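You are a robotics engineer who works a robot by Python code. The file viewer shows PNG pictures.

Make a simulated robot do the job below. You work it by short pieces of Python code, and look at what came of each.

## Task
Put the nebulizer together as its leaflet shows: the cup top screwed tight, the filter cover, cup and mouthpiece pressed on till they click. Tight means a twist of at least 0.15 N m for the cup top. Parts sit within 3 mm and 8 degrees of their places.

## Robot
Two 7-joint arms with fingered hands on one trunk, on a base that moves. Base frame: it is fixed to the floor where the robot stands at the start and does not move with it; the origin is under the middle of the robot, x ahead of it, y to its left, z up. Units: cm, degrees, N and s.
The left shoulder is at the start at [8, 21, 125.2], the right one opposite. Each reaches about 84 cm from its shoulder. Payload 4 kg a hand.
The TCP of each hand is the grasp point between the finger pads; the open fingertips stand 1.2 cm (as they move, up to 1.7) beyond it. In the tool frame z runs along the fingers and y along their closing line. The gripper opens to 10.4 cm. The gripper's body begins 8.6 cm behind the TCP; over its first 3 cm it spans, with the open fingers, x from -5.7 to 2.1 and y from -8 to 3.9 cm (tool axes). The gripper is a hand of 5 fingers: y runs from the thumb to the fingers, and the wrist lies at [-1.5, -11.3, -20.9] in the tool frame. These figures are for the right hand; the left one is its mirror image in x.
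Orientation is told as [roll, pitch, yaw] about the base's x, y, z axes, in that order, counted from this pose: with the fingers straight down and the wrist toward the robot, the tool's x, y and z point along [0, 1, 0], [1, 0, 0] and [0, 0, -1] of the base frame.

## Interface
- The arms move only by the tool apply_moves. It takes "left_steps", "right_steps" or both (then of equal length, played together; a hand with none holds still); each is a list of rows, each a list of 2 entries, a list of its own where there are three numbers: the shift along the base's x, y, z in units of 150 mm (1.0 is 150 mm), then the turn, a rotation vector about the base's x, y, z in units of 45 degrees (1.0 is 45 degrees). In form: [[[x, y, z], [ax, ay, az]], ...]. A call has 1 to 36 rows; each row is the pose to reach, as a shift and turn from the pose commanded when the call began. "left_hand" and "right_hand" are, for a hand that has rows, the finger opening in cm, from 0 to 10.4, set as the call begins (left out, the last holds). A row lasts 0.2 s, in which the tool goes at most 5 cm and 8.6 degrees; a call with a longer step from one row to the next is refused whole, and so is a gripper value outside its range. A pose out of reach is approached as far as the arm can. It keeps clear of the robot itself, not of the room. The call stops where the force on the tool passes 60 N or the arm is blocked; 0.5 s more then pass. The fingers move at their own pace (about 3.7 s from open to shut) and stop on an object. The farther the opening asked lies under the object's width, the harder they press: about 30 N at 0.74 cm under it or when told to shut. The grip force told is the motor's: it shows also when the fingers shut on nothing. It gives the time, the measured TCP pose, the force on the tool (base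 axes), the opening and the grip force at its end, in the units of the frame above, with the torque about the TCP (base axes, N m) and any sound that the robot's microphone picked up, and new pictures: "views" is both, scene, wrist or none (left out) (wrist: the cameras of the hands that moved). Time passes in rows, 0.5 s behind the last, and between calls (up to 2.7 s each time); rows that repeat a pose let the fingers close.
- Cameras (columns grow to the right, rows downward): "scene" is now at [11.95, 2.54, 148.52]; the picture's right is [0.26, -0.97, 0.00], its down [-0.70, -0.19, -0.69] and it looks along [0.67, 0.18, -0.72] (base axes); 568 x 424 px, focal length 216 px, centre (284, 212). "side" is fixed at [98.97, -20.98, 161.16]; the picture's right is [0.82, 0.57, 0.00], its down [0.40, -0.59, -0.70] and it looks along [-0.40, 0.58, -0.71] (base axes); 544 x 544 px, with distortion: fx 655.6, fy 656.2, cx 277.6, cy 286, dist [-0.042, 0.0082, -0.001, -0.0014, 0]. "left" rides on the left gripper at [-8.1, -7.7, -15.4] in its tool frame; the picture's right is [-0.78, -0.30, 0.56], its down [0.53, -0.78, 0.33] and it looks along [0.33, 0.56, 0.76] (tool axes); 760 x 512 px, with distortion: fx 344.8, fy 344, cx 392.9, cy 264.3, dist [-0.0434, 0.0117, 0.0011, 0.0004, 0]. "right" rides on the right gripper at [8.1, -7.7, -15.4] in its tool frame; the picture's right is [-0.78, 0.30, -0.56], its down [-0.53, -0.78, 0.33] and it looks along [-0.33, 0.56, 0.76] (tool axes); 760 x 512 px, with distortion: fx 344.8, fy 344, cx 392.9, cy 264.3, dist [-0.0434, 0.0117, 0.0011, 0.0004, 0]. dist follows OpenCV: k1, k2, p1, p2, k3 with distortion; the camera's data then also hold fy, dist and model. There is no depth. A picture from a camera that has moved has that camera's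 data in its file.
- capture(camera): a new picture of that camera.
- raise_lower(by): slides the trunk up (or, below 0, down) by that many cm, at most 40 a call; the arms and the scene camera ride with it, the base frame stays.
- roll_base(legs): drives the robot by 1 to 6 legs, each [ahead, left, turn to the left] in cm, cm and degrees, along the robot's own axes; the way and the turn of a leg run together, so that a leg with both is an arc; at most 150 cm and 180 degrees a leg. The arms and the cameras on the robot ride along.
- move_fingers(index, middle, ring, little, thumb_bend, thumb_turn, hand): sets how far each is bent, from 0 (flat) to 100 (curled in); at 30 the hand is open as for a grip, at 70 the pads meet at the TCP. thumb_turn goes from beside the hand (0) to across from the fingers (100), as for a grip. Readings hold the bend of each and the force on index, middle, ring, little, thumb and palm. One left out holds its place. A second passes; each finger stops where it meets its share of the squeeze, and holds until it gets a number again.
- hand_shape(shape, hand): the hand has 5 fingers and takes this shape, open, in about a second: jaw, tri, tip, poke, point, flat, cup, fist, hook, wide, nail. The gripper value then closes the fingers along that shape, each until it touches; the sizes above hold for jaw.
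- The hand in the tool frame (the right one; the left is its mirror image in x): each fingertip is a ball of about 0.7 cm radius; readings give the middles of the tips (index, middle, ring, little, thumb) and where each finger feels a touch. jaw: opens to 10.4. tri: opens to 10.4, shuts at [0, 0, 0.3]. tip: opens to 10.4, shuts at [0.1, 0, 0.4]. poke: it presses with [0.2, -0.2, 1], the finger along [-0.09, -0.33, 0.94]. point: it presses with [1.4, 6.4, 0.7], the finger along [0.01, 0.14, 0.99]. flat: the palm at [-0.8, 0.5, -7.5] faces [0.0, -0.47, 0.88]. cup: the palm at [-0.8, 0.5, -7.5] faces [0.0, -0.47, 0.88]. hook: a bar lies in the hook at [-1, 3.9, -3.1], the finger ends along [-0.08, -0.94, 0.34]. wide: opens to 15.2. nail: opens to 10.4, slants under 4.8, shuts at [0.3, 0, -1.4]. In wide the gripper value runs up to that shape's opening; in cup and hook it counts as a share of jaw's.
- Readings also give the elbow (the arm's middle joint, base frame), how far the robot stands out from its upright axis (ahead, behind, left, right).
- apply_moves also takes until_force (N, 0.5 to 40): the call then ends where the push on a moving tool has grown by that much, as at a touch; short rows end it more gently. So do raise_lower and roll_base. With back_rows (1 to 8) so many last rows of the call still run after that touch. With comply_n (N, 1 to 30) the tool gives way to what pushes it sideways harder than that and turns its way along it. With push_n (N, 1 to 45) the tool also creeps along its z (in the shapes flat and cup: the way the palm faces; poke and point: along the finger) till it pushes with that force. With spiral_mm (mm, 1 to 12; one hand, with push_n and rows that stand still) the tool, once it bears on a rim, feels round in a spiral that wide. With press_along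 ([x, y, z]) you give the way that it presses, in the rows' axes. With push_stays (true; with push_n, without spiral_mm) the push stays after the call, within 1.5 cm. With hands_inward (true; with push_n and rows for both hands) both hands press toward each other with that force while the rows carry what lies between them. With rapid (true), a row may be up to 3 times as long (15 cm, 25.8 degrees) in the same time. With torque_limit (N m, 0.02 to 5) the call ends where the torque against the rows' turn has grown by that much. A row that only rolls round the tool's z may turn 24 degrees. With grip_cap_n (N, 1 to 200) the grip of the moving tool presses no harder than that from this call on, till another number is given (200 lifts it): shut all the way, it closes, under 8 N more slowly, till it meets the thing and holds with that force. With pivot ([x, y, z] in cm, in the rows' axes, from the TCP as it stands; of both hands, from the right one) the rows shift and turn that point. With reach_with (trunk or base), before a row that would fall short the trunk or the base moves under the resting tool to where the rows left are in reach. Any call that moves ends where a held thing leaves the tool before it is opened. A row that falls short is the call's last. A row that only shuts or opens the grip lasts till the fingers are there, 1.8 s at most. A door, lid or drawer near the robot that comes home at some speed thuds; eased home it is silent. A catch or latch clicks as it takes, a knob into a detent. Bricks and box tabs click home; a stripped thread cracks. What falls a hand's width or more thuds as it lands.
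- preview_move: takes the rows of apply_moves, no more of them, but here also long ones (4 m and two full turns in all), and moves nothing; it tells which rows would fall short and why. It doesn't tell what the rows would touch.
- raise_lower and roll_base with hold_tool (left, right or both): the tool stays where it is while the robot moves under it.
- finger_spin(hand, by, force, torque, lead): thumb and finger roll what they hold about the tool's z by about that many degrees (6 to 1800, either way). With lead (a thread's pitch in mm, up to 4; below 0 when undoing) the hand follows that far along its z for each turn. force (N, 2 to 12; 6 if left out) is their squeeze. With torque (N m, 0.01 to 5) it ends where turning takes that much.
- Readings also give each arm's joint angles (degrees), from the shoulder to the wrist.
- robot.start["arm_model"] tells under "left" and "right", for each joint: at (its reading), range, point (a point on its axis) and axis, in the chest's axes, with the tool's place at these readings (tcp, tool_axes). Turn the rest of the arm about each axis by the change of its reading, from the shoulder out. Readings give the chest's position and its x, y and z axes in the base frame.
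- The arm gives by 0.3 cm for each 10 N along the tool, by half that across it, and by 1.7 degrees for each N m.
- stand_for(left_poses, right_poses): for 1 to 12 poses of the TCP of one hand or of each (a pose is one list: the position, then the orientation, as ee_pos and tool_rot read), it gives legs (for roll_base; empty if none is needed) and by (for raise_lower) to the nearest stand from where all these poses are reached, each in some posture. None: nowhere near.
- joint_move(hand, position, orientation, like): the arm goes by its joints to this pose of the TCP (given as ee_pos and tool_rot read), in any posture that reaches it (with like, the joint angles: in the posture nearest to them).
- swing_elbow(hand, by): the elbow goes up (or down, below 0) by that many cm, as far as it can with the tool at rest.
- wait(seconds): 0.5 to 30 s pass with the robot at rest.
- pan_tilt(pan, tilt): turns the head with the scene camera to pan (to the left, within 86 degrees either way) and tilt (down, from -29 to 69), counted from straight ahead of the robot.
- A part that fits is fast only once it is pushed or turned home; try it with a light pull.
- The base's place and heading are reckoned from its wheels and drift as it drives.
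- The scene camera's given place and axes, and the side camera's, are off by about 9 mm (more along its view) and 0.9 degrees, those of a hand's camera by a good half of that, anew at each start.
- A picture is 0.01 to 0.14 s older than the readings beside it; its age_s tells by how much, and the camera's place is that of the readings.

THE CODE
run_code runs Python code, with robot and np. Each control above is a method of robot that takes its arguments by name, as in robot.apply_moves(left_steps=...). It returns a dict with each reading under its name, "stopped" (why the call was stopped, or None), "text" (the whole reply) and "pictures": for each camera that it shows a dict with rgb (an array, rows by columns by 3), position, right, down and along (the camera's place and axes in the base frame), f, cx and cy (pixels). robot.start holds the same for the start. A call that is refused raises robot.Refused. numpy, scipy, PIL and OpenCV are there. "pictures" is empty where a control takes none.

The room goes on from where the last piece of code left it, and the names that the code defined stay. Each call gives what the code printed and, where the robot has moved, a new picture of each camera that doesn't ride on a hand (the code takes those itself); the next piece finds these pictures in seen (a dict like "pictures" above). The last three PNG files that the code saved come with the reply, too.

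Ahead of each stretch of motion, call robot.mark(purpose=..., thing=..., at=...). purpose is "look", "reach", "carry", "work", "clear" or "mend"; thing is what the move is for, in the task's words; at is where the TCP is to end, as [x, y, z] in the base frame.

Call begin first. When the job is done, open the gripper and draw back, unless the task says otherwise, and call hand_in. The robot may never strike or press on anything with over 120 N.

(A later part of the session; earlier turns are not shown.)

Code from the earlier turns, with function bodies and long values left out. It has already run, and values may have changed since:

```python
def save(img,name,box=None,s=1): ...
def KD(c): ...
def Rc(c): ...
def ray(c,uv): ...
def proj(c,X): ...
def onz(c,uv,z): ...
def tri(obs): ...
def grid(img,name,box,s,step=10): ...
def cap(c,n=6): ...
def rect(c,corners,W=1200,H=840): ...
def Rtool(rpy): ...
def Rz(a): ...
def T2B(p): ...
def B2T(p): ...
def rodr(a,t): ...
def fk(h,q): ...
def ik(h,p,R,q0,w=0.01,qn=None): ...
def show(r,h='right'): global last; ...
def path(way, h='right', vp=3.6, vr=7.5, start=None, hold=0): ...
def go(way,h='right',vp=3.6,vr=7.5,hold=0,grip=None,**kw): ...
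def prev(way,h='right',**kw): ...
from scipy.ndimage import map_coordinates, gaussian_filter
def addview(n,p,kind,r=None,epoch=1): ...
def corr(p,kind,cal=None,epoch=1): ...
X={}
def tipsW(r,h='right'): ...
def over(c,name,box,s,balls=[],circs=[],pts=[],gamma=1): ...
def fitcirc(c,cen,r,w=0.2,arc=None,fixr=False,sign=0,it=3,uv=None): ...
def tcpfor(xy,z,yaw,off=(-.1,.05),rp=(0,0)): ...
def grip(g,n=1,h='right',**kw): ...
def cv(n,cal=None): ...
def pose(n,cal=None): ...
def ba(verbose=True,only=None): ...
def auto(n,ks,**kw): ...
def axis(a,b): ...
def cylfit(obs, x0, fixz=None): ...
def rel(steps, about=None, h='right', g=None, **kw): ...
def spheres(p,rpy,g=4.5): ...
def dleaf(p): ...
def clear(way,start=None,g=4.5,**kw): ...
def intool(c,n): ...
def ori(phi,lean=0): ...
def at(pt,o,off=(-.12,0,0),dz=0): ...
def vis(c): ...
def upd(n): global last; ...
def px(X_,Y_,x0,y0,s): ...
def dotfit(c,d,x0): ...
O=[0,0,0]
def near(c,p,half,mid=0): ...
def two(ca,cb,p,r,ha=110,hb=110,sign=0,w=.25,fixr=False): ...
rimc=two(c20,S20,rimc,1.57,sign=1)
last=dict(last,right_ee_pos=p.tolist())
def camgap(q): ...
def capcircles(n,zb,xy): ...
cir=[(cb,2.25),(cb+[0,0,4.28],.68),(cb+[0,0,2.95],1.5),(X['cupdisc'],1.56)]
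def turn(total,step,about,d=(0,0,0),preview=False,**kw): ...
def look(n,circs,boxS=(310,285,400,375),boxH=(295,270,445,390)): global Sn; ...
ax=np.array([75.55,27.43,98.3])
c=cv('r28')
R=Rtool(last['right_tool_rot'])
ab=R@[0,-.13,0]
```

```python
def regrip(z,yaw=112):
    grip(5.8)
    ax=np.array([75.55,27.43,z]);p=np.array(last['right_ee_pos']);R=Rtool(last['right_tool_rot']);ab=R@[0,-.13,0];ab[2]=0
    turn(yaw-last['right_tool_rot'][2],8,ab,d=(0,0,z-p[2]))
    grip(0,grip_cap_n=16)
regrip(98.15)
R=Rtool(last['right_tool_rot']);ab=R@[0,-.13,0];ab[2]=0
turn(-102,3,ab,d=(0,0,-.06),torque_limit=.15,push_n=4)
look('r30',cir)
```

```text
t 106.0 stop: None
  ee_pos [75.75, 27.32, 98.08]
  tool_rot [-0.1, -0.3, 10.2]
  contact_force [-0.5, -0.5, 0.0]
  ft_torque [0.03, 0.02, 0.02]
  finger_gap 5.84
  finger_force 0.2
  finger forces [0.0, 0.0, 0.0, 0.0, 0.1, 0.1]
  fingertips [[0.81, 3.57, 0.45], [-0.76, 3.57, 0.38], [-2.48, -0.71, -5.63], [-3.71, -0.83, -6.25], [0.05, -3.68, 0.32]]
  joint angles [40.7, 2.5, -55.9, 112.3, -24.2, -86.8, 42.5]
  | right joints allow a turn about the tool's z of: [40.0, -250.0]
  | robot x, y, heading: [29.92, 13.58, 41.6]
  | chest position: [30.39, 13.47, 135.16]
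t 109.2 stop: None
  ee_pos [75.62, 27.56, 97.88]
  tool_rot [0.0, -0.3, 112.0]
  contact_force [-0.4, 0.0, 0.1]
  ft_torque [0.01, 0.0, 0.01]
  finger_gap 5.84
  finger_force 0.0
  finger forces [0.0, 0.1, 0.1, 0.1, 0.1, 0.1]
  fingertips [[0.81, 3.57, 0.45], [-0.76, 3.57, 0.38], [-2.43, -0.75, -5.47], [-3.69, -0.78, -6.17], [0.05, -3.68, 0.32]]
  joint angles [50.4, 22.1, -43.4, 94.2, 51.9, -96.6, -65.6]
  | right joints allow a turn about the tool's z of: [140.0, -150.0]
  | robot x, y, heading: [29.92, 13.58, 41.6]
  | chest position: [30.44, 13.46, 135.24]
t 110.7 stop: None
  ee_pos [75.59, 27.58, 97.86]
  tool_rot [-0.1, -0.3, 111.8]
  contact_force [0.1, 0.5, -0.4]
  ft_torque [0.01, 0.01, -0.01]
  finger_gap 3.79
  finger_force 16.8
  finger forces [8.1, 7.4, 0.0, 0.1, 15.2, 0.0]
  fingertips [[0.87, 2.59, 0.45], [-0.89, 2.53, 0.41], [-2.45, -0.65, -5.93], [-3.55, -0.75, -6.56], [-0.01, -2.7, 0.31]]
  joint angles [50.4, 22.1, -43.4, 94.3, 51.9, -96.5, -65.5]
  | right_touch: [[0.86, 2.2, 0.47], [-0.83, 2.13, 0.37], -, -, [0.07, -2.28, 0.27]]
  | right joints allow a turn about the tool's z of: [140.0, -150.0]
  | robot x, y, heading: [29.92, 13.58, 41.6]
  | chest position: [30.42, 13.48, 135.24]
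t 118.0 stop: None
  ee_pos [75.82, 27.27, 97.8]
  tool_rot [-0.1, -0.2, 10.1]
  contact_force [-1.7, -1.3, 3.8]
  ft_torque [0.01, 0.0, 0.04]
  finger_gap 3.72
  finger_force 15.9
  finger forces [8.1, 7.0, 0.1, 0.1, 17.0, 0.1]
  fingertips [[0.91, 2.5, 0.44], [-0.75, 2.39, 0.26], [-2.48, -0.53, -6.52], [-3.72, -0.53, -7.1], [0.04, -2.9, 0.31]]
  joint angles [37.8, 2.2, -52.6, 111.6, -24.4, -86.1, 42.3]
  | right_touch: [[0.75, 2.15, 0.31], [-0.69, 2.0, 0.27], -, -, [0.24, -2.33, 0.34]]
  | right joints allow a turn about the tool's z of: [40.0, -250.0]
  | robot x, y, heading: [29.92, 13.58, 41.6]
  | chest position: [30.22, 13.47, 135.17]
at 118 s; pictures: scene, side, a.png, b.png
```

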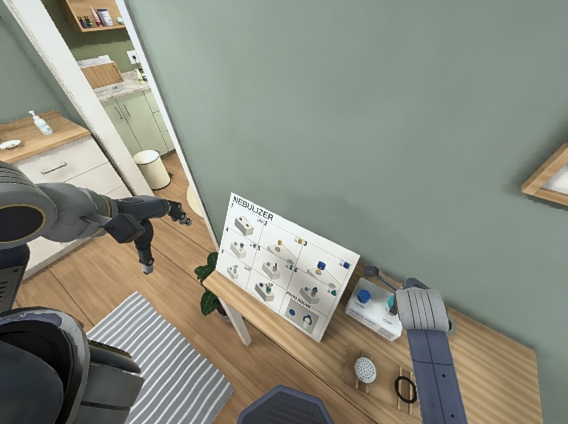

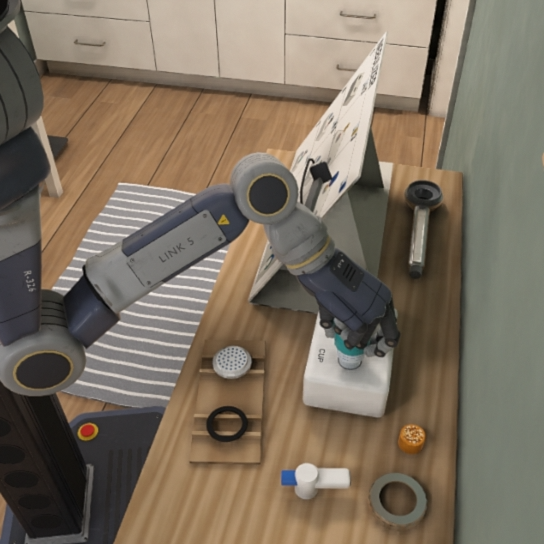

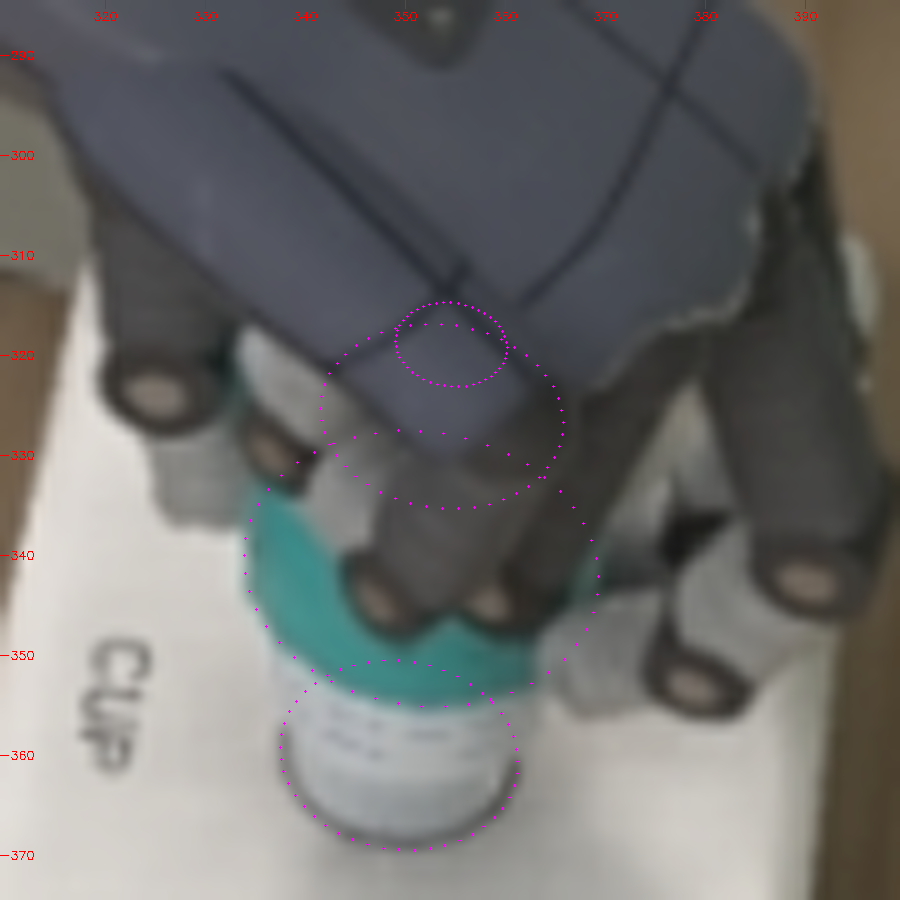

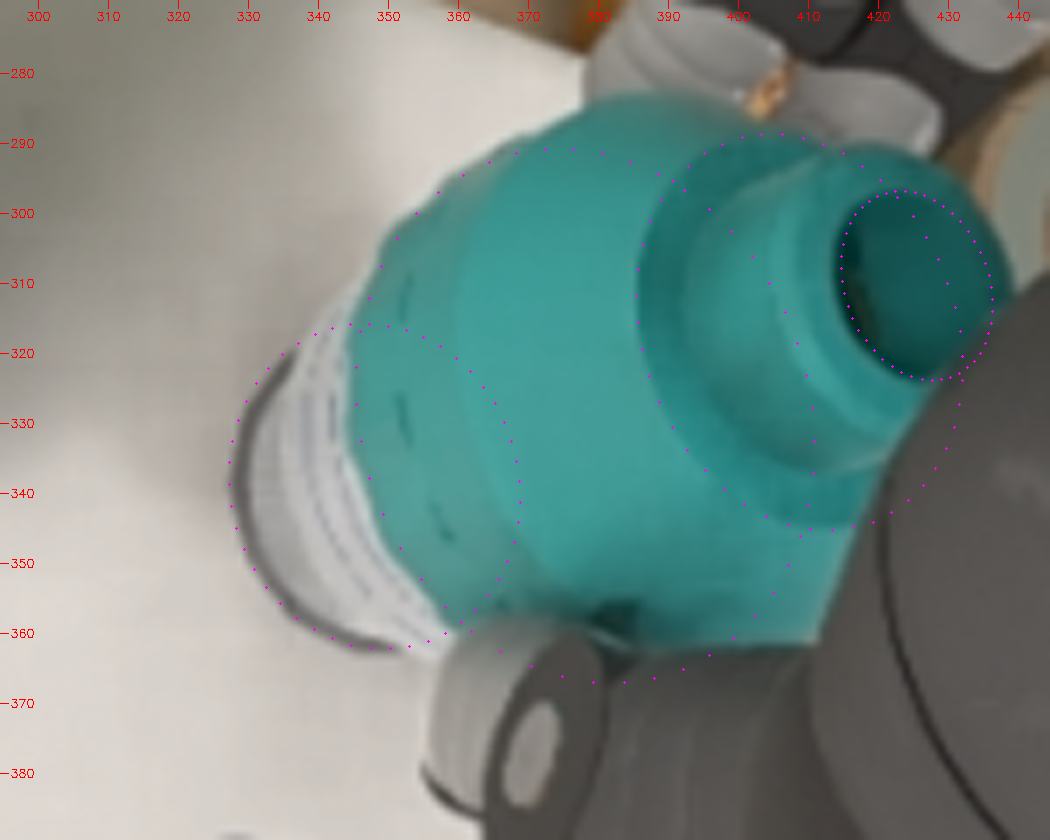

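```python
def caph(n):
    c=cv(n);d=fitcirc(c,X['cupdisc'],1.56,arc=near(c,rimc,60),sign=1,fixr=True)[0];out=[]
    for hh,r,half in [(4.28,.68,90),(2.95,1.5,85)]:
        p=np.array([d[0],d[1],96.9+hh]);a=fitcirc(c,p,r,arc=near(c,p,half),sign=1,w=.25,fixr=True)[0]
        o,v=ray(c,proj(c,a));s=(d[:2]-o[:2])@v[:2]/(v[:2]@v[:2]);q=o+s*v;out+=[round(q[2],3),round(float(np.linalg.norm(q[:2]-d[:2])),2)]
    print(n,out)
for n in ['r26','r27','r28','r29','r30']: caph(n)
```

```text
r26 [np.float64(101.227), 0.02, np.float64(99.971), 0.0]
r27 [np.float64(101.157), 0.01, np.float64(99.906), 0.01]
r28 [np.float64(101.178), 0.01, np.float64(99.933), 0.01]
r29 [np.float64(101.116), 0.02, np.float64(99.872), 0.02]
r30 [np.float64(101.087), 0.01, np.float64(99.839), 0.01]
at 118 s; pictures: none, as the robot has not moved
```

```python
regrip(98.1)
R=Rtool(last['right_tool_rot']);ab=R@[0,-.1,0];ab[2]=0
turn(-102,3.5,ab,d=(0,0,-.04),torque_limit=.15,push_n=4)
look('r31',cir);caph('r31')
```

```text
t 119.9 stop: None
  ee_pos [75.71, 27.34, 97.69]
  tool_rot [-0.1, -0.2, 10.1]
  contact_force [-0.3, 0.1, -1.2]
  ft_torque [-0.01, -0.02, 0.0]
  finger_gap 5.92
  finger_force 0.1
  finger forces [0.1, 0.1, 0.0, 0.0, 0.0, 0.0]
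  fingertips [[0.92, 3.57, 0.4], [-0.84, 3.66, 0.35], [-2.45, -0.62, -5.75], [-3.7, -0.89, -6.41], [0.01, -3.84, 0.35]]
  joint angles [37.8, 2.0, -52.6, 111.8, -24.6, -86.1, 42.2]
  | right joints allow a turn about the tool's z of: [40.0, -250.0]
  | robot x, y, heading: [29.92, 13.58, 41.6]
  | chest position: [30.35, 13.46, 134.99]
t 123.1 stop: None
  ee_pos [75.82, 27.38, 98.02]
  tool_rot [-0.4, 0.0, 112.0]
  contact_force [0.2, 1.4, -0.2]
  ft_torque [-0.04, -0.01, 0.03]
  finger_gap 5.92
  finger_force 0.1
  finger forces [0.0, 0.1, 0.1, 0.1, 0.0, 0.0]
  fingertips [[0.92, 3.57, 0.4], [-0.84, 3.66, 0.35], [-2.49, -0.62, -5.54], [-3.81, -0.76, -6.2], [0.01, -3.84, 0.35]]
  joint angles [48.0, 21.2, -39.9, 94.7, 50.2, -97.6, -66.3]
  | right joints allow a turn about the tool's z of: [140.0, -150.0]
  | robot x, y, heading: [29.92, 13.58, 41.6]
  | chest position: [30.4, 13.42, 135.27]
t 124.8 stop: None
  ee_pos [75.79, 27.41, 97.98]
  tool_rot [-0.3, 0.0, 111.7]
  contact_force [-0.5, 1.0, 0.9]
  ft_torque [0.01, 0.05, -0.01]
  finger_gap 3.85
  finger_force 16.0
  finger forces [7.3, 8.0, 0.1, 0.0, 14.7, 0.1]
  fingertips [[0.84, 2.74, 0.39], [-0.92, 2.6, 0.44], [-2.42, -0.81, -6.02], [-3.62, -0.82, -6.54], [0.0, -2.74, 0.35]]
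  joint angles [48.0, 21.1, -39.9, 94.7, 50.2, -97.4, -66.3]
  | right_touch: [[0.8, 2.21, 0.34], [-0.67, 2.25, 0.42], -, -, [-0.06, -2.19, 0.32]]
  | right joints allow a turn about the tool's z of: [140.0, -150.0]
  | robot x, y, heading: [29.92, 13.58, 41.6]
  | chest position: [30.38, 13.43, 135.27]
t 131.5 stop: None
  ee_pos [75.7, 27.34, 97.83]
  tool_rot [-0.1, -0.2, 10.1]
  contact_force [-3.9, 0.1, 3.7]
  ft_torque [-0.03, 0.06, 0.04]
  finger_gap 3.74
  finger_force 15.8
  finger forces [6.9, 6.8, 0.0, 0.0, 16.2, 0.0]
  fingertips [[0.82, 2.56, 0.38], [-0.81, 2.53, 0.38], [-2.62, -0.53, -6.59], [-3.67, -0.5, -7.18], [-0.09, -2.92, 0.37]]
  joint angles [34.4, 2.1, -49.2, 111.8, -24.5, -86.2, 42.3]
  | right_touch: [[0.7, 2.06, 0.42], [-0.62, 2.03, 0.3], -, -, [-0.08, -2.38, 0.32]]
  | right joints allow a turn about the tool's z of: [40.0, -250.0]
  | robot x, y, heading: [29.92, 13.58, 41.6]
  | chest position: [30.2, 13.54, 135.14]
r31 [np.float64(101.042), 0.0, np.float64(99.8), 0.0]
at 131 s; pictures: scene, side, a.png, b.png
```

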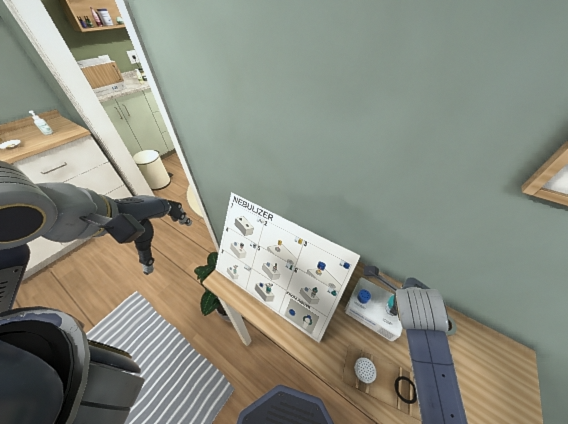

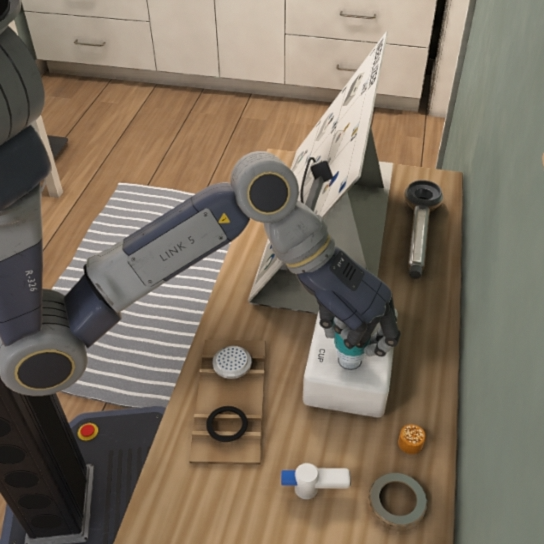

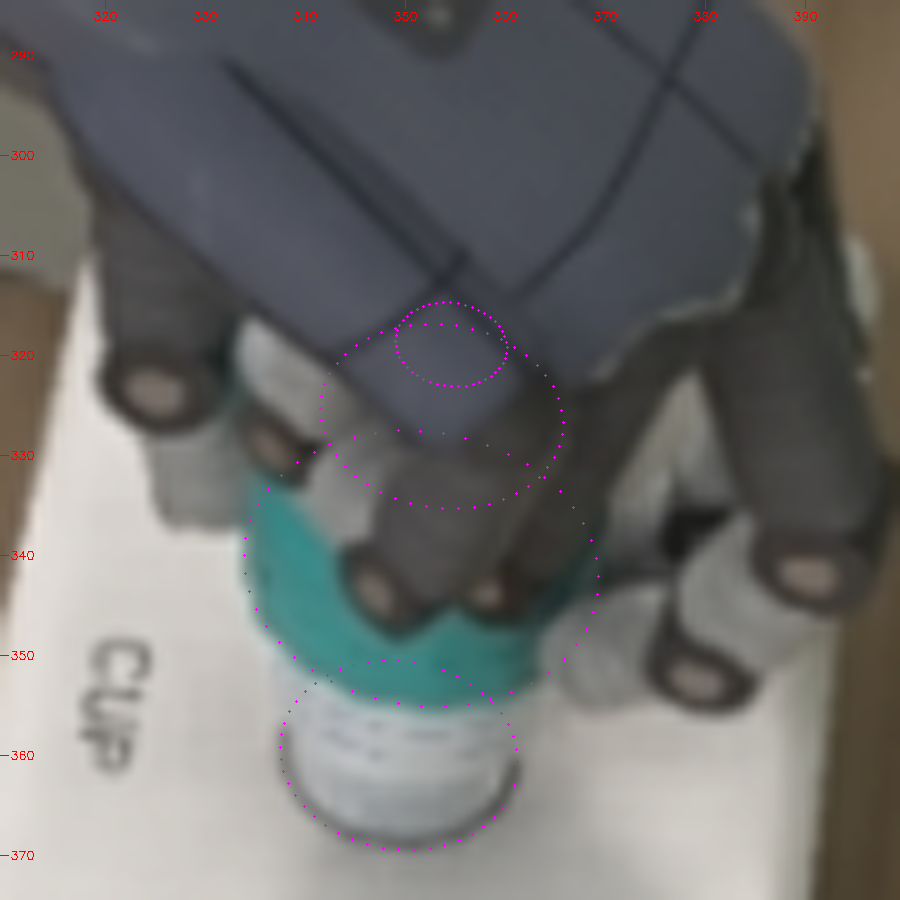

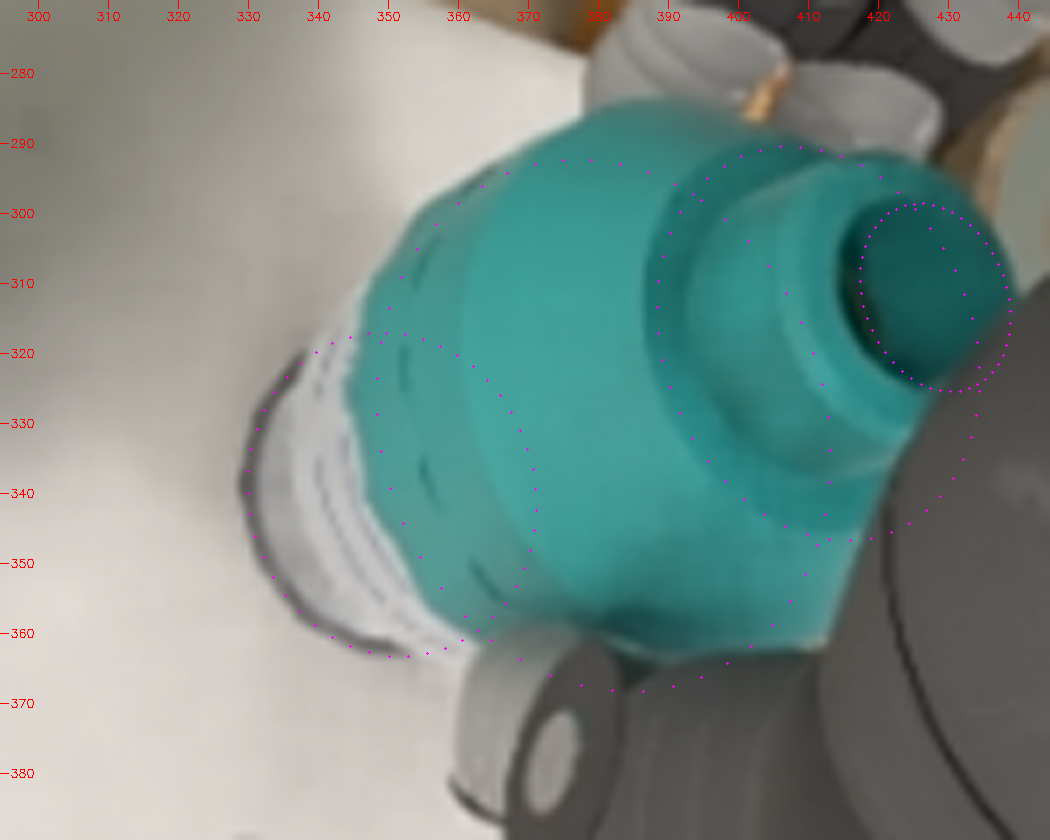

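```python
regrip(98.05)
R=Rtool(last['right_tool_rot']);ab=R@[0,-.15,0];ab[2]=0
turn(-102,3.5,ab,d=(-.05,0,-.04),torque_limit=.15,push_n=4)
look('r32',cir);caph('r32')
```

```text
t 133.8 stop: None
  ee_pos [75.73, 27.31, 97.83]
  tool_rot [-0.2, -0.2, 10.0]
  contact_force [0.1, 0.0, -0.5]
  ft_torque [-0.02, -0.02, 0.0]
  finger_gap 5.8
  finger_force 0.1
  finger forces [0.0, 0.0, 0.1, 0.0, 0.0, 0.0]
  fingertips [[0.91, 3.58, 0.35], [-0.83, 3.55, 0.38], [-2.46, -0.69, -5.68], [-3.69, -0.79, -6.21], [0.05, -3.62, 0.24]]
  joint angles [34.2, 2.0, -49.2, 111.9, -24.8, -86.3, 42.4]
  | right joints allow a turn about the tool's z of: [40.0, -250.0]
  | robot x, y, heading: [29.92, 13.58, 41.6]
  | chest position: [30.33, 13.46, 135.11]
t 137.0 stop: None
  ee_pos [75.7, 27.46, 97.77]
  tool_rot [-0.2, -0.4, 112.0]
  contact_force [-0.2, 0.2, -0.6]
  ft_torque [0.03, 0.0, 0.0]
  finger_gap 5.85
  finger_force 0.1
  finger forces [0.1, 0.0, 0.1, 0.1, 0.1, 0.0]
  fingertips [[0.91, 3.58, 0.35], [-0.89, 3.63, 0.39], [-2.53, -0.71, -5.53], [-3.7, -0.77, -6.21], [0.05, -3.62, 0.24]]
  joint angles [45.5, 20.3, -36.6, 94.3, 49.4, -98.3, -67.5]
  | right joints allow a turn about the tool's z of: [140.0, -150.0]
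  | robot x, y, heading: [29.92, 13.58, 41.6]
  | chest position: [30.5, 13.38, 135.08]
t 138.5 stop: None
  ee_pos [75.68, 27.48, 97.75]
  tool_rot [-0.2, -0.4, 111.9]
  contact_force [0.6, 1.2, -0.1]
  ft_torque [0.03, 0.02, 0.02]
  finger_gap 3.82
  finger_force 11.2
  finger forces [5.5, 5.1, 0.0, 0.0, 9.8, 0.1]
  fingertips [[0.95, 2.66, 0.35], [-0.88, 2.57, 0.39], [-2.45, -0.72, -6.01], [-3.58, -0.83, -6.47], [-0.06, -2.81, 0.29]]
  joint angles [45.5, 20.3, -36.5, 94.3, 49.4, -98.2, -67.3]
  | right_touch: [[0.74, 2.26, 0.34], [-0.85, 2.15, 0.41], -, -, [0.12, -2.23, 0.29]]
  | right joints allow a turn about the tool's z of: [140.0, -150.0]
  | robot x, y, heading: [29.92, 13.58, 41.6]
  | chest position: [30.48, 13.4, 135.08]
t 144.3 stop: stopped in row 24 (right hand): the torque grew by the amount asked; the commanded pose is now the measured one
  ee_pos [75.77, 27.44, 97.64]
  tool_rot [-0.1, -0.3, 35.6]
  contact_force [-0.3, -0.5, 1.5]
  ft_torque [-0.02, 0.01, 0.16]
  finger_gap 3.82
  finger_force 15.8
  finger forces [7.4, 6.3, 0.0, 0.0, 15.0, 0.0]
  fingertips [[1.06, 2.57, 0.4], [-0.8, 2.66, 0.31], [-2.51, -0.43, -6.46], [-3.7, -0.53, -6.99], [-0.06, -2.81, 0.29]]
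  joint angles [38.2, -3.2, -39.7, 114.9, -6.2, -75.2, 6.1]
  | right_touch: [[0.86, 2.03, 0.42], [-0.73, 2.02, 0.27], -, -, [0.12, -2.25, 0.3]]
  | right joints allow a turn about the tool's z of: [70.0, -230.0]
  | robot x, y, heading: [29.92, 13.58, 41.6]
  | chest position: [30.4, 13.42, 135.19]
  | stopped in row 24 (right hand): the torque grew by the amount asked; the commanded pose is now the measured one
r32 [np.float64(101.001), 0.01, np.float64(99.762), 0.01]
at 144 s; pictures: scene, side, a.png, b.png
```

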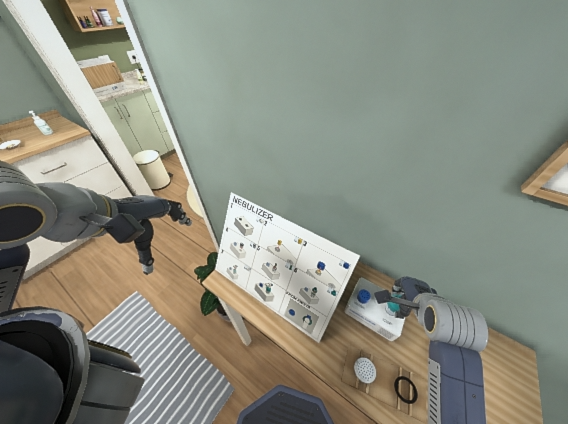

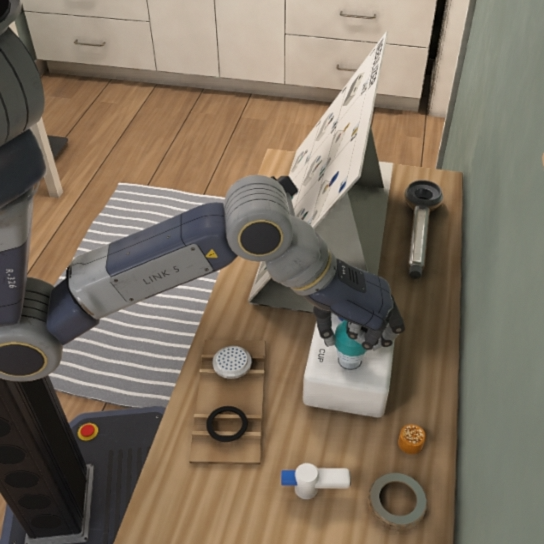

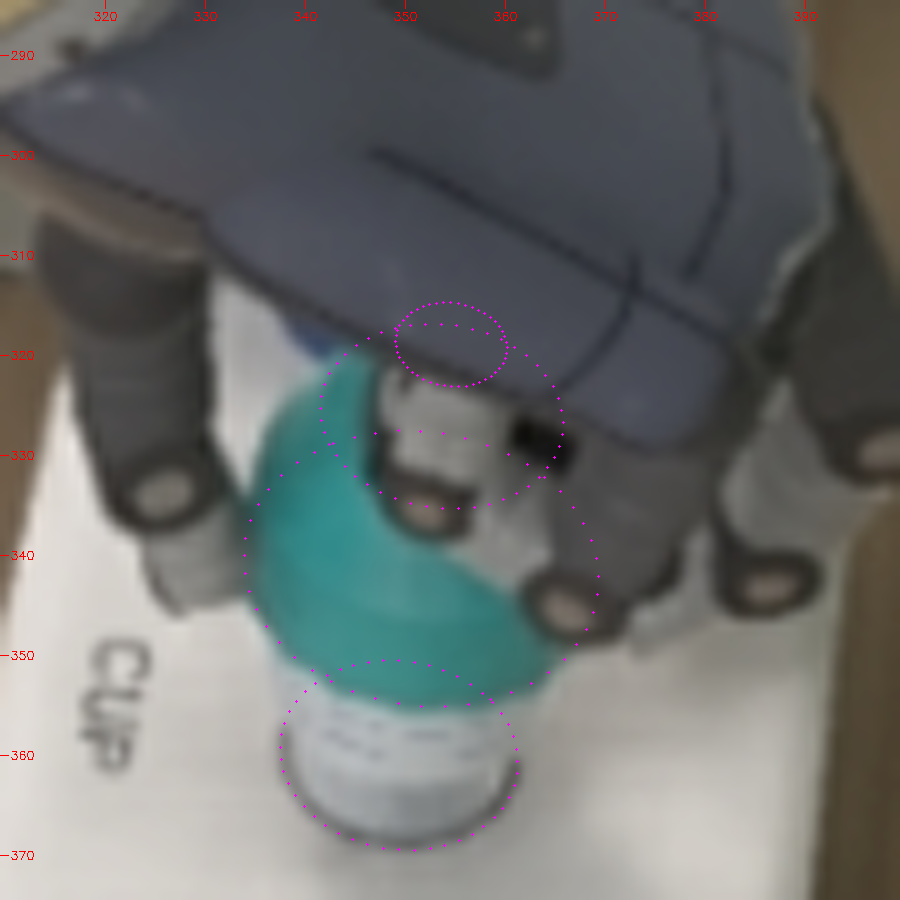

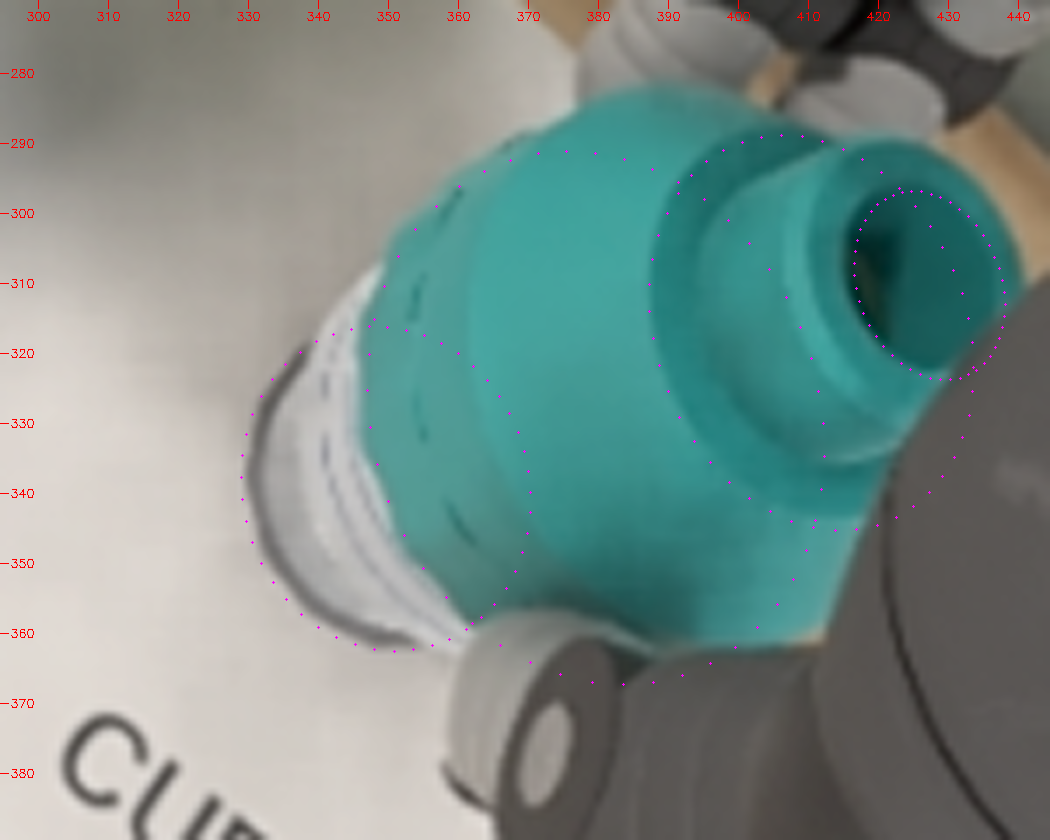

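```python
R=Rtool(last['right_tool_rot']);ab=R@[0,-.15,0];ab[2]=0
turn(-14,1.0,ab,torque_limit=.09,push_n=6)
look('r33',cir,boxS=(295,290,405,420));caph('r33')
print([robot.capture(camera='side').get('right_ft_torque') for i in range(5)])
```

```text
t 148.7 stop: stopped in row 11 (right hand): the torque grew by the amount asked; the commanded pose is now the measured one
  ee_pos [75.76, 27.4, 97.61]
  tool_rot [-0.3, -0.7, 27.0]
  contact_force [-0.9, -0.9, 2.3]
  ft_torque [-0.04, -0.01, 0.22]
  finger_gap 3.82
  finger_force 15.5
  finger forces [8.1, 5.8, 0.0, 0.1, 15.4, 0.1]
  fingertips [[0.88, 2.52, 0.4], [-0.91, 2.49, 0.35], [-2.51, -0.43, -6.46], [-3.7, -0.53, -6.99], [0.06, -2.81, 0.36]]
  joint angles [36.2, -3.0, -41.9, 114.6, -14.2, -76.6, 18.2]
  | right_touch: [[0.69, 2.28, 0.35], [-0.76, 2.13, 0.38], -, -, [0.28, -2.27, 0.33]]
  | right joints allow a turn about the tool's z of: [60.0, -240.0]
  | robot x, y, heading: [29.92, 13.58, 41.6]
  | chest position: [30.38, 13.43, 135.18]
  | stopped in row 11 (right hand): the torque grew by the amount asked; the commanded pose is now the measured one
r33 [np.float64(100.996), 0.01, np.float64(99.758), 0.01]
[None, None, None, None, None]
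at 149 s; pictures: scene, side, a.png, b.png
```

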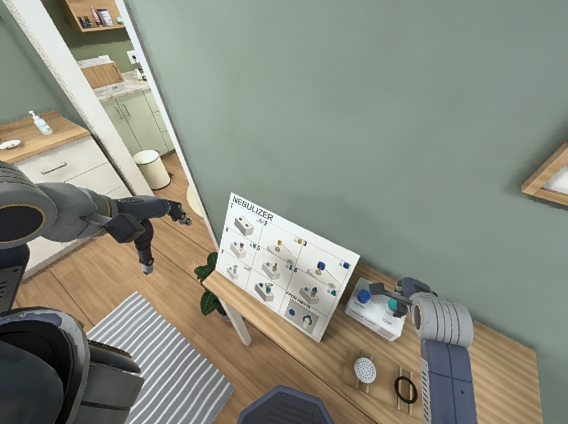

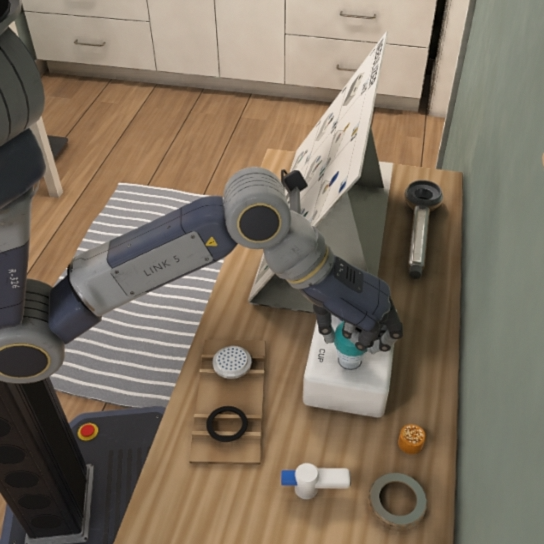

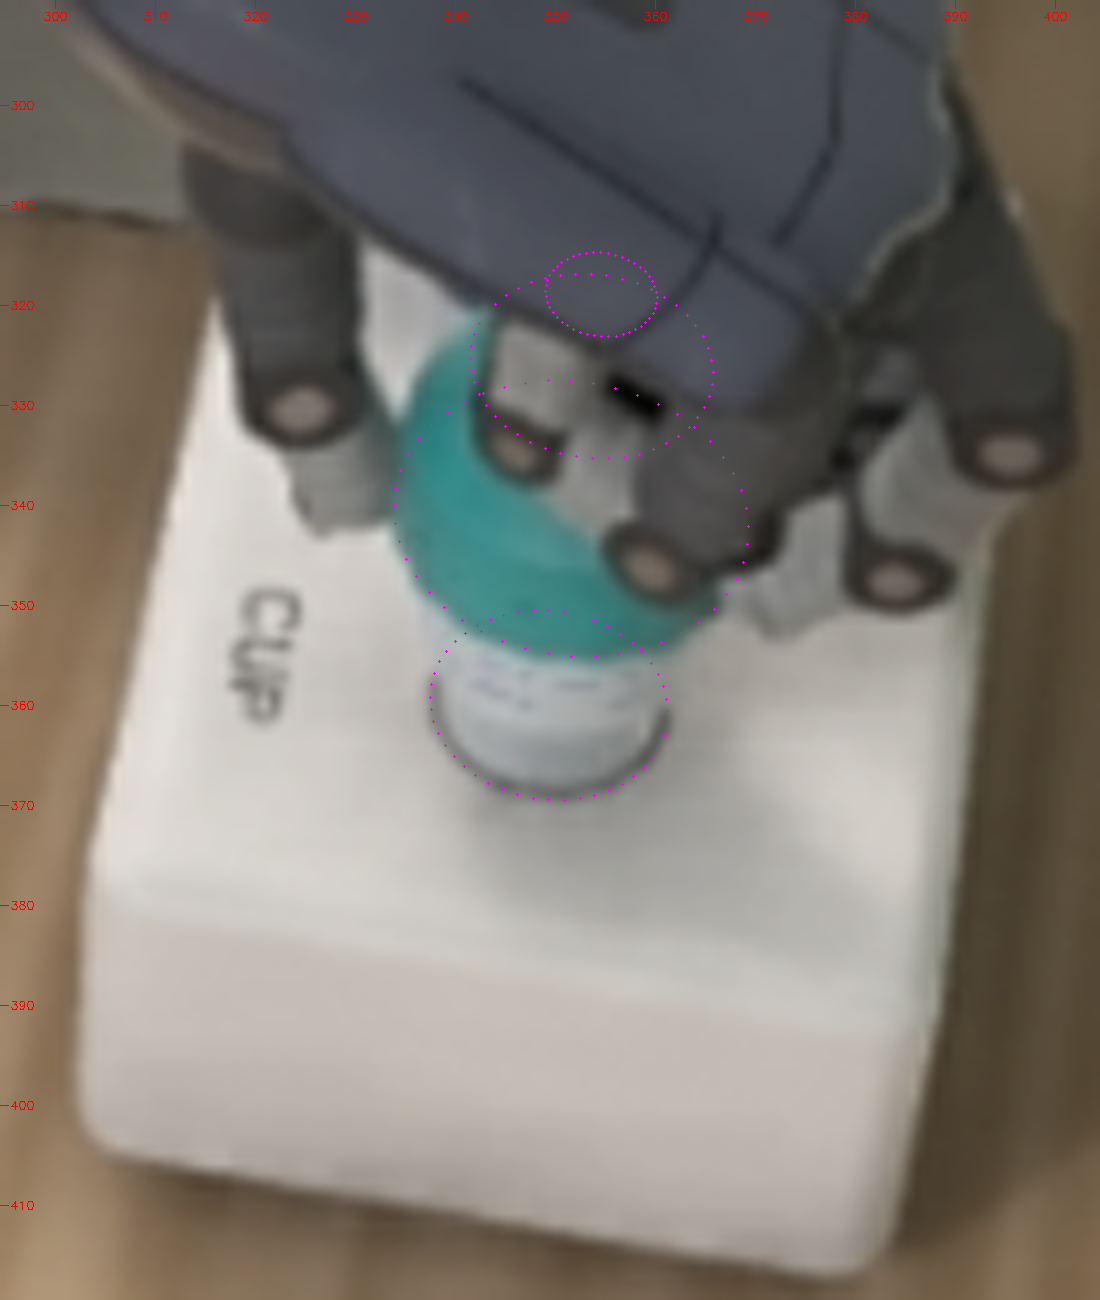

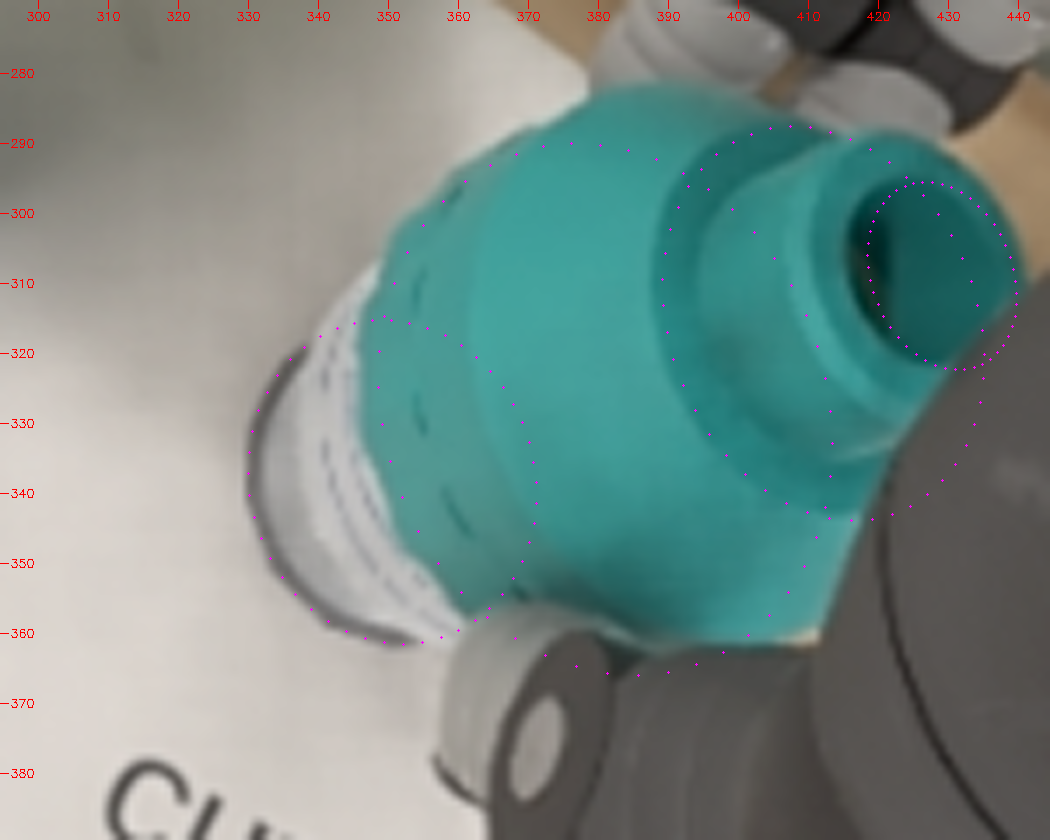

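```python
def fitline(c,a,b,w=.35,n=25):
    a,b=np.array(a,float),np.array(b,float);d=(b-a)/np.linalg.norm(b-a);nn=np.array([-d[1],d[0],0]);rr=np.linspace(-w,w,51)
    Pw=(a+np.outer(np.linspace(0,1,n),b-a))[:,None]+rr[None,:,None]*nn;u=proj(c,Pw.reshape(-1,3));img=c['rgb'].astype(float)
    I=np.stack([map_coordinates(img[...,k],[u[:,1],u[:,0]],order=3,mode='nearest') for k in range(3)],-1).reshape(n,51,3)
    g=np.linalg.norm(np.gradient(gaussian_filter(I,(0,1.5,0)),axis=1),axis=2);E=Pw[np.arange(n),g.argmax(1)]
    v=np.linalg.svd(E-E.mean(0))[2][0];v*=np.sign(v@d);return round(np.degrees(np.arctan2(v[1],v[0])),2),E.mean(0).round(2)
for n in ['r1','r2','S']:
    print(n,'back',fitline(cv(n),T2B([85.7,0,92.8]),T2B([85.7,-6,92.8])),)
for n in ['r1','r2','r3']: print(n,'right',fitline(cv(n),T2B([76.5,-7.5,92.8]),T2B([83,-7.5,92.8])))
m=X['mouth_top'];sd=Rz(34)@[1,0,0];sn=Rz(34)@[0,1,0]
for n in ['r1','S','r0']:
    for s in (1,-1): print(n,s,fitline(cv(n),m+sd*1.8+s*sn*1.1-[0,0,.9],m+sd*4.3+s*sn*1.1-[0,0,.9],w=.5))
mb=np.array([m[0],m[1],85.85])
cir=[(m,1.28),(mb,1.45)]
over(cv('r1'),'a.png',(300,335,380,435),9,circs=cir);over(cv('l0'),'b.png',(445,20,510,75),14,circs=cir,gamma=1.6)
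om=[0,0,-56];gp=np.array([m[0],m[1],88.2]);p=last['right_ee_pos']
way=[([p[0],p[1],102.8],[0,0,26]),(T2B([79,-11,103]),[0,0,-8]),(T2B([77.6,-18,99]),[0,0,-45]),at(gp,om,(0,0,0),dz=5)]
clear(way+[at(gp,om)],vp=1.5);prev(way+[at(gp,om)])
way2=[at(gp,om,dz=6),(T2B([77.6,-17,102]),[0,0,-10]),(T2B([79,-11,106]),[0,0,55]),at([75.55,27.43,104.5],[0,0,112])]
print(robot.preview_move(right_steps=path(way+[at(gp,om)]+way2,vp=5,vr=12))['text'])
```

```text
r1 back (np.float64(-67.67), array([80.24, 29.99, 92.8 ]))
r2 back (np.float64(-67.34), array([80.08, 29.92, 92.8 ]))
S back (np.float64(-67.19), array([80.44, 30.07, 92.8 ]))
r1 right (np.float64(22.69), array([76.54, 23.62, 92.8 ]))
r2 right (np.float64(22.61), array([76.51, 23.7 , 92.8 ]))
r3 right (np.float64(22.72), array([76.49, 23.73, 92.8 ]))
r1 1 (np.float64(34.03), array([80.54, 15.05, 88.92]))
r1 -1 (np.float64(33.7), array([81.98, 12.91, 88.92]))
S 1 (np.float64(34.1), array([80.72, 14.78, 88.92]))
S -1 (np.float64(35.22), array([82.17, 12.62, 88.92]))
r0 1 (np.float64(33.76), array([80.6 , 14.95, 88.92]))
r0 -1 (np.float64(33.32), array([81.98, 12.9 , 88.92]))
23 {'leaf': (np.float64(6.8), 'cam', 0), 'wall': (np.float64(9.8), 'cam', 20)}
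16 every row is in reach
right fingertips at the last pose, as now bent (base frame): [[81.0, 10.5, 87.7], [79.5, 9.6, 87.7], [76.5, 11.1, 94.6], [75.5, 10.5, 95.1], [77.4, 14.6, 87.8]]
every row is in reach
right fingertips at the last pose, as now bent (base frame): [[73.6, 29.4, 104.0], [75.3, 30.0, 104.0], [77.9, 27.9, 110.9], [79.0, 28.3, 111.4], [76.3, 24.7, 104.1]]
at 149 s; pictures: scene, side, a.png, b.png
```

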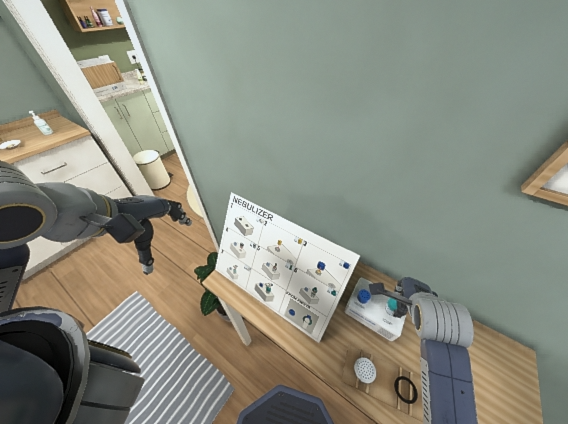

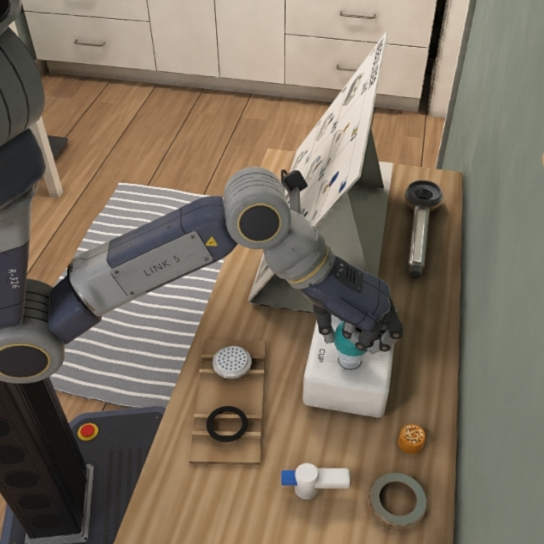

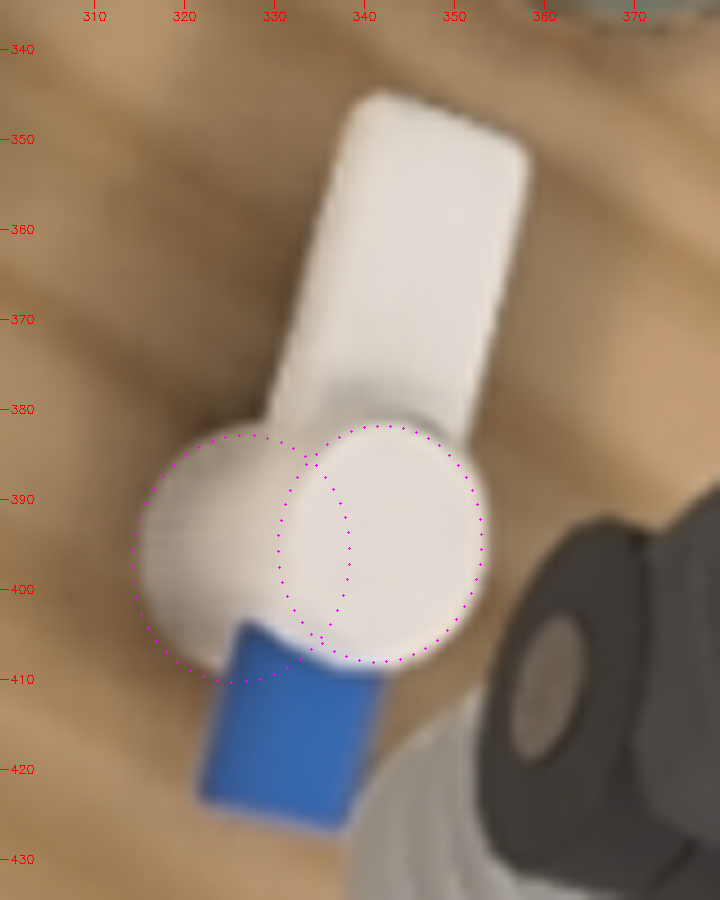

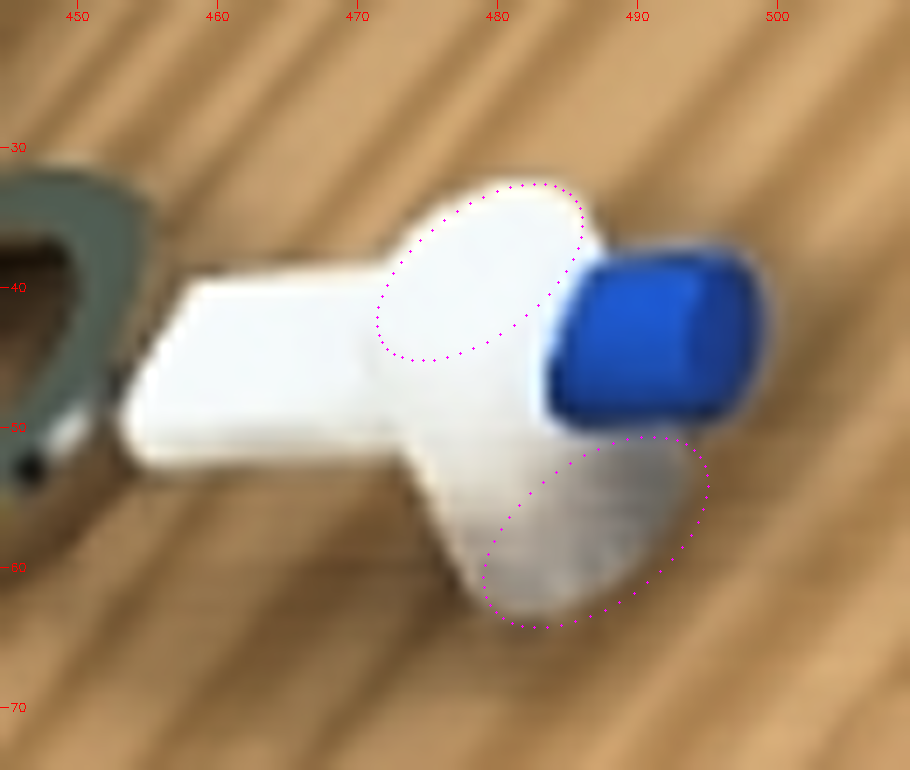

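```python
om=[0,0,-64];gp=np.array([m[0],m[1],87.9]);p=last['right_ee_pos']
robot.mark(purpose='clear',thing='cup top',at=[p[0],p[1],102.8])
rel([(O,O)]*3+[([0,0,z],O) for z in (.6,2.2,4.0,5.2)],g=5.8)
way=[(T2B([79,-11,103]),[0,0,-10]),(T2B([77.6,-18,99]),[0,0,-50]),at(gp,om,(0,0,0),dz=5)]
clear(way+[at(gp,om)],vp=1.5);prev(way+[at(gp,om)])
robot.mark(purpose='reach',thing='mouthpiece',at=gp.tolist())
go(way,vp=2.4,vr=7.5,grip=4.4)
addview('r34',cap('right'),'right',last);Sn=corr(cap('side'),'side');print(camgap(last['right_joint angles']))
auto('r34',['mouth_top'])
over(Sn,'a.png',(250,380,380,520),6,circs=cir,balls=tipsW(last))
over(cv('r34'),'b.png',(0,0,760,512),1.7,pts=vis(cv('r34')))
over(cv('r34'),'c.png',(270,250,450,410),6,circs=cir)
```

```text
t 151.3 stop: None
  ee_pos [75.72, 27.28, 102.88]
  tool_rot [-0.3, -0.7, 26.7]
  contact_force [-1.1, -0.2, -1.1]
  ft_torque [0.02, 0.02, 0.03]
  finger_gap 5.68
  finger_force 0.0
  finger forces [0.0, 0.1, 0.1, 0.0, 0.1, 0.0]
  fingertips [[0.92, 3.43, 0.31], [-0.91, 3.63, 0.4], [-2.42, -0.7, -5.46], [-3.65, -0.86, -6.17], [-0.02, -3.68, 0.31]]
  joint angles [33.7, 5.8, -43.0, 120.2, -11.2, -89.8, 21.6]
  | right joints allow a turn about the tool's z of: [40.0, -240.0]
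  | robot x, y, heading: [29.92, 13.58, 41.6]
  | chest position: [30.44, 13.34, 135.14]
20 {'leaf': (np.float64(8.6), 'cam', 2), 'wall': (np.float64(8.5), 'cam', 16)}
16 every row is in reach
right fingertips at the last pose, as now bent (base frame): [[81.2, 9.5, 87.5], [79.7, 8.7, 87.3], [76.3, 11.8, 93.2], [75.2, 11.4, 93.9], [77.3, 15.6, 87.5]]
t 154.7 stop: None
  ee_pos [78.79, 12.13, 92.75]
  tool_rot [0.2, -0.1, -63.9]
  contact_force [0.5, -0.3, 0.2]
  ft_torque [0.04, -0.01, 0.0]
  finger_gap 4.29
  finger_force 0.1
  finger forces [0.0, 0.0, 0.1, 0.1, 0.1, 0.1]
  fingertips [[0.87, 2.91, 0.41], [-0.89, 2.86, 0.4], [-2.42, -0.7, -5.46], [-3.57, -0.82, -6.23], [0.07, -3.08, 0.27]]
  joint angles [31.6, 4.9, -32.7, 98.7, -35.3, -110.2, 95.8]
  | right joints allow a turn about the tool's z of: [0.0, -180.0]
  | robot x, y, heading: [29.92, 13.58, 41.6]
  | chest position: [30.43, 13.32, 135.14]
11.386709167456896
mouth_top r34 r 1.26 med 0.028 1.0 d [0.02 0.02] True
at 155 s; pictures: scene, side, a.png, b.png, c.png
```

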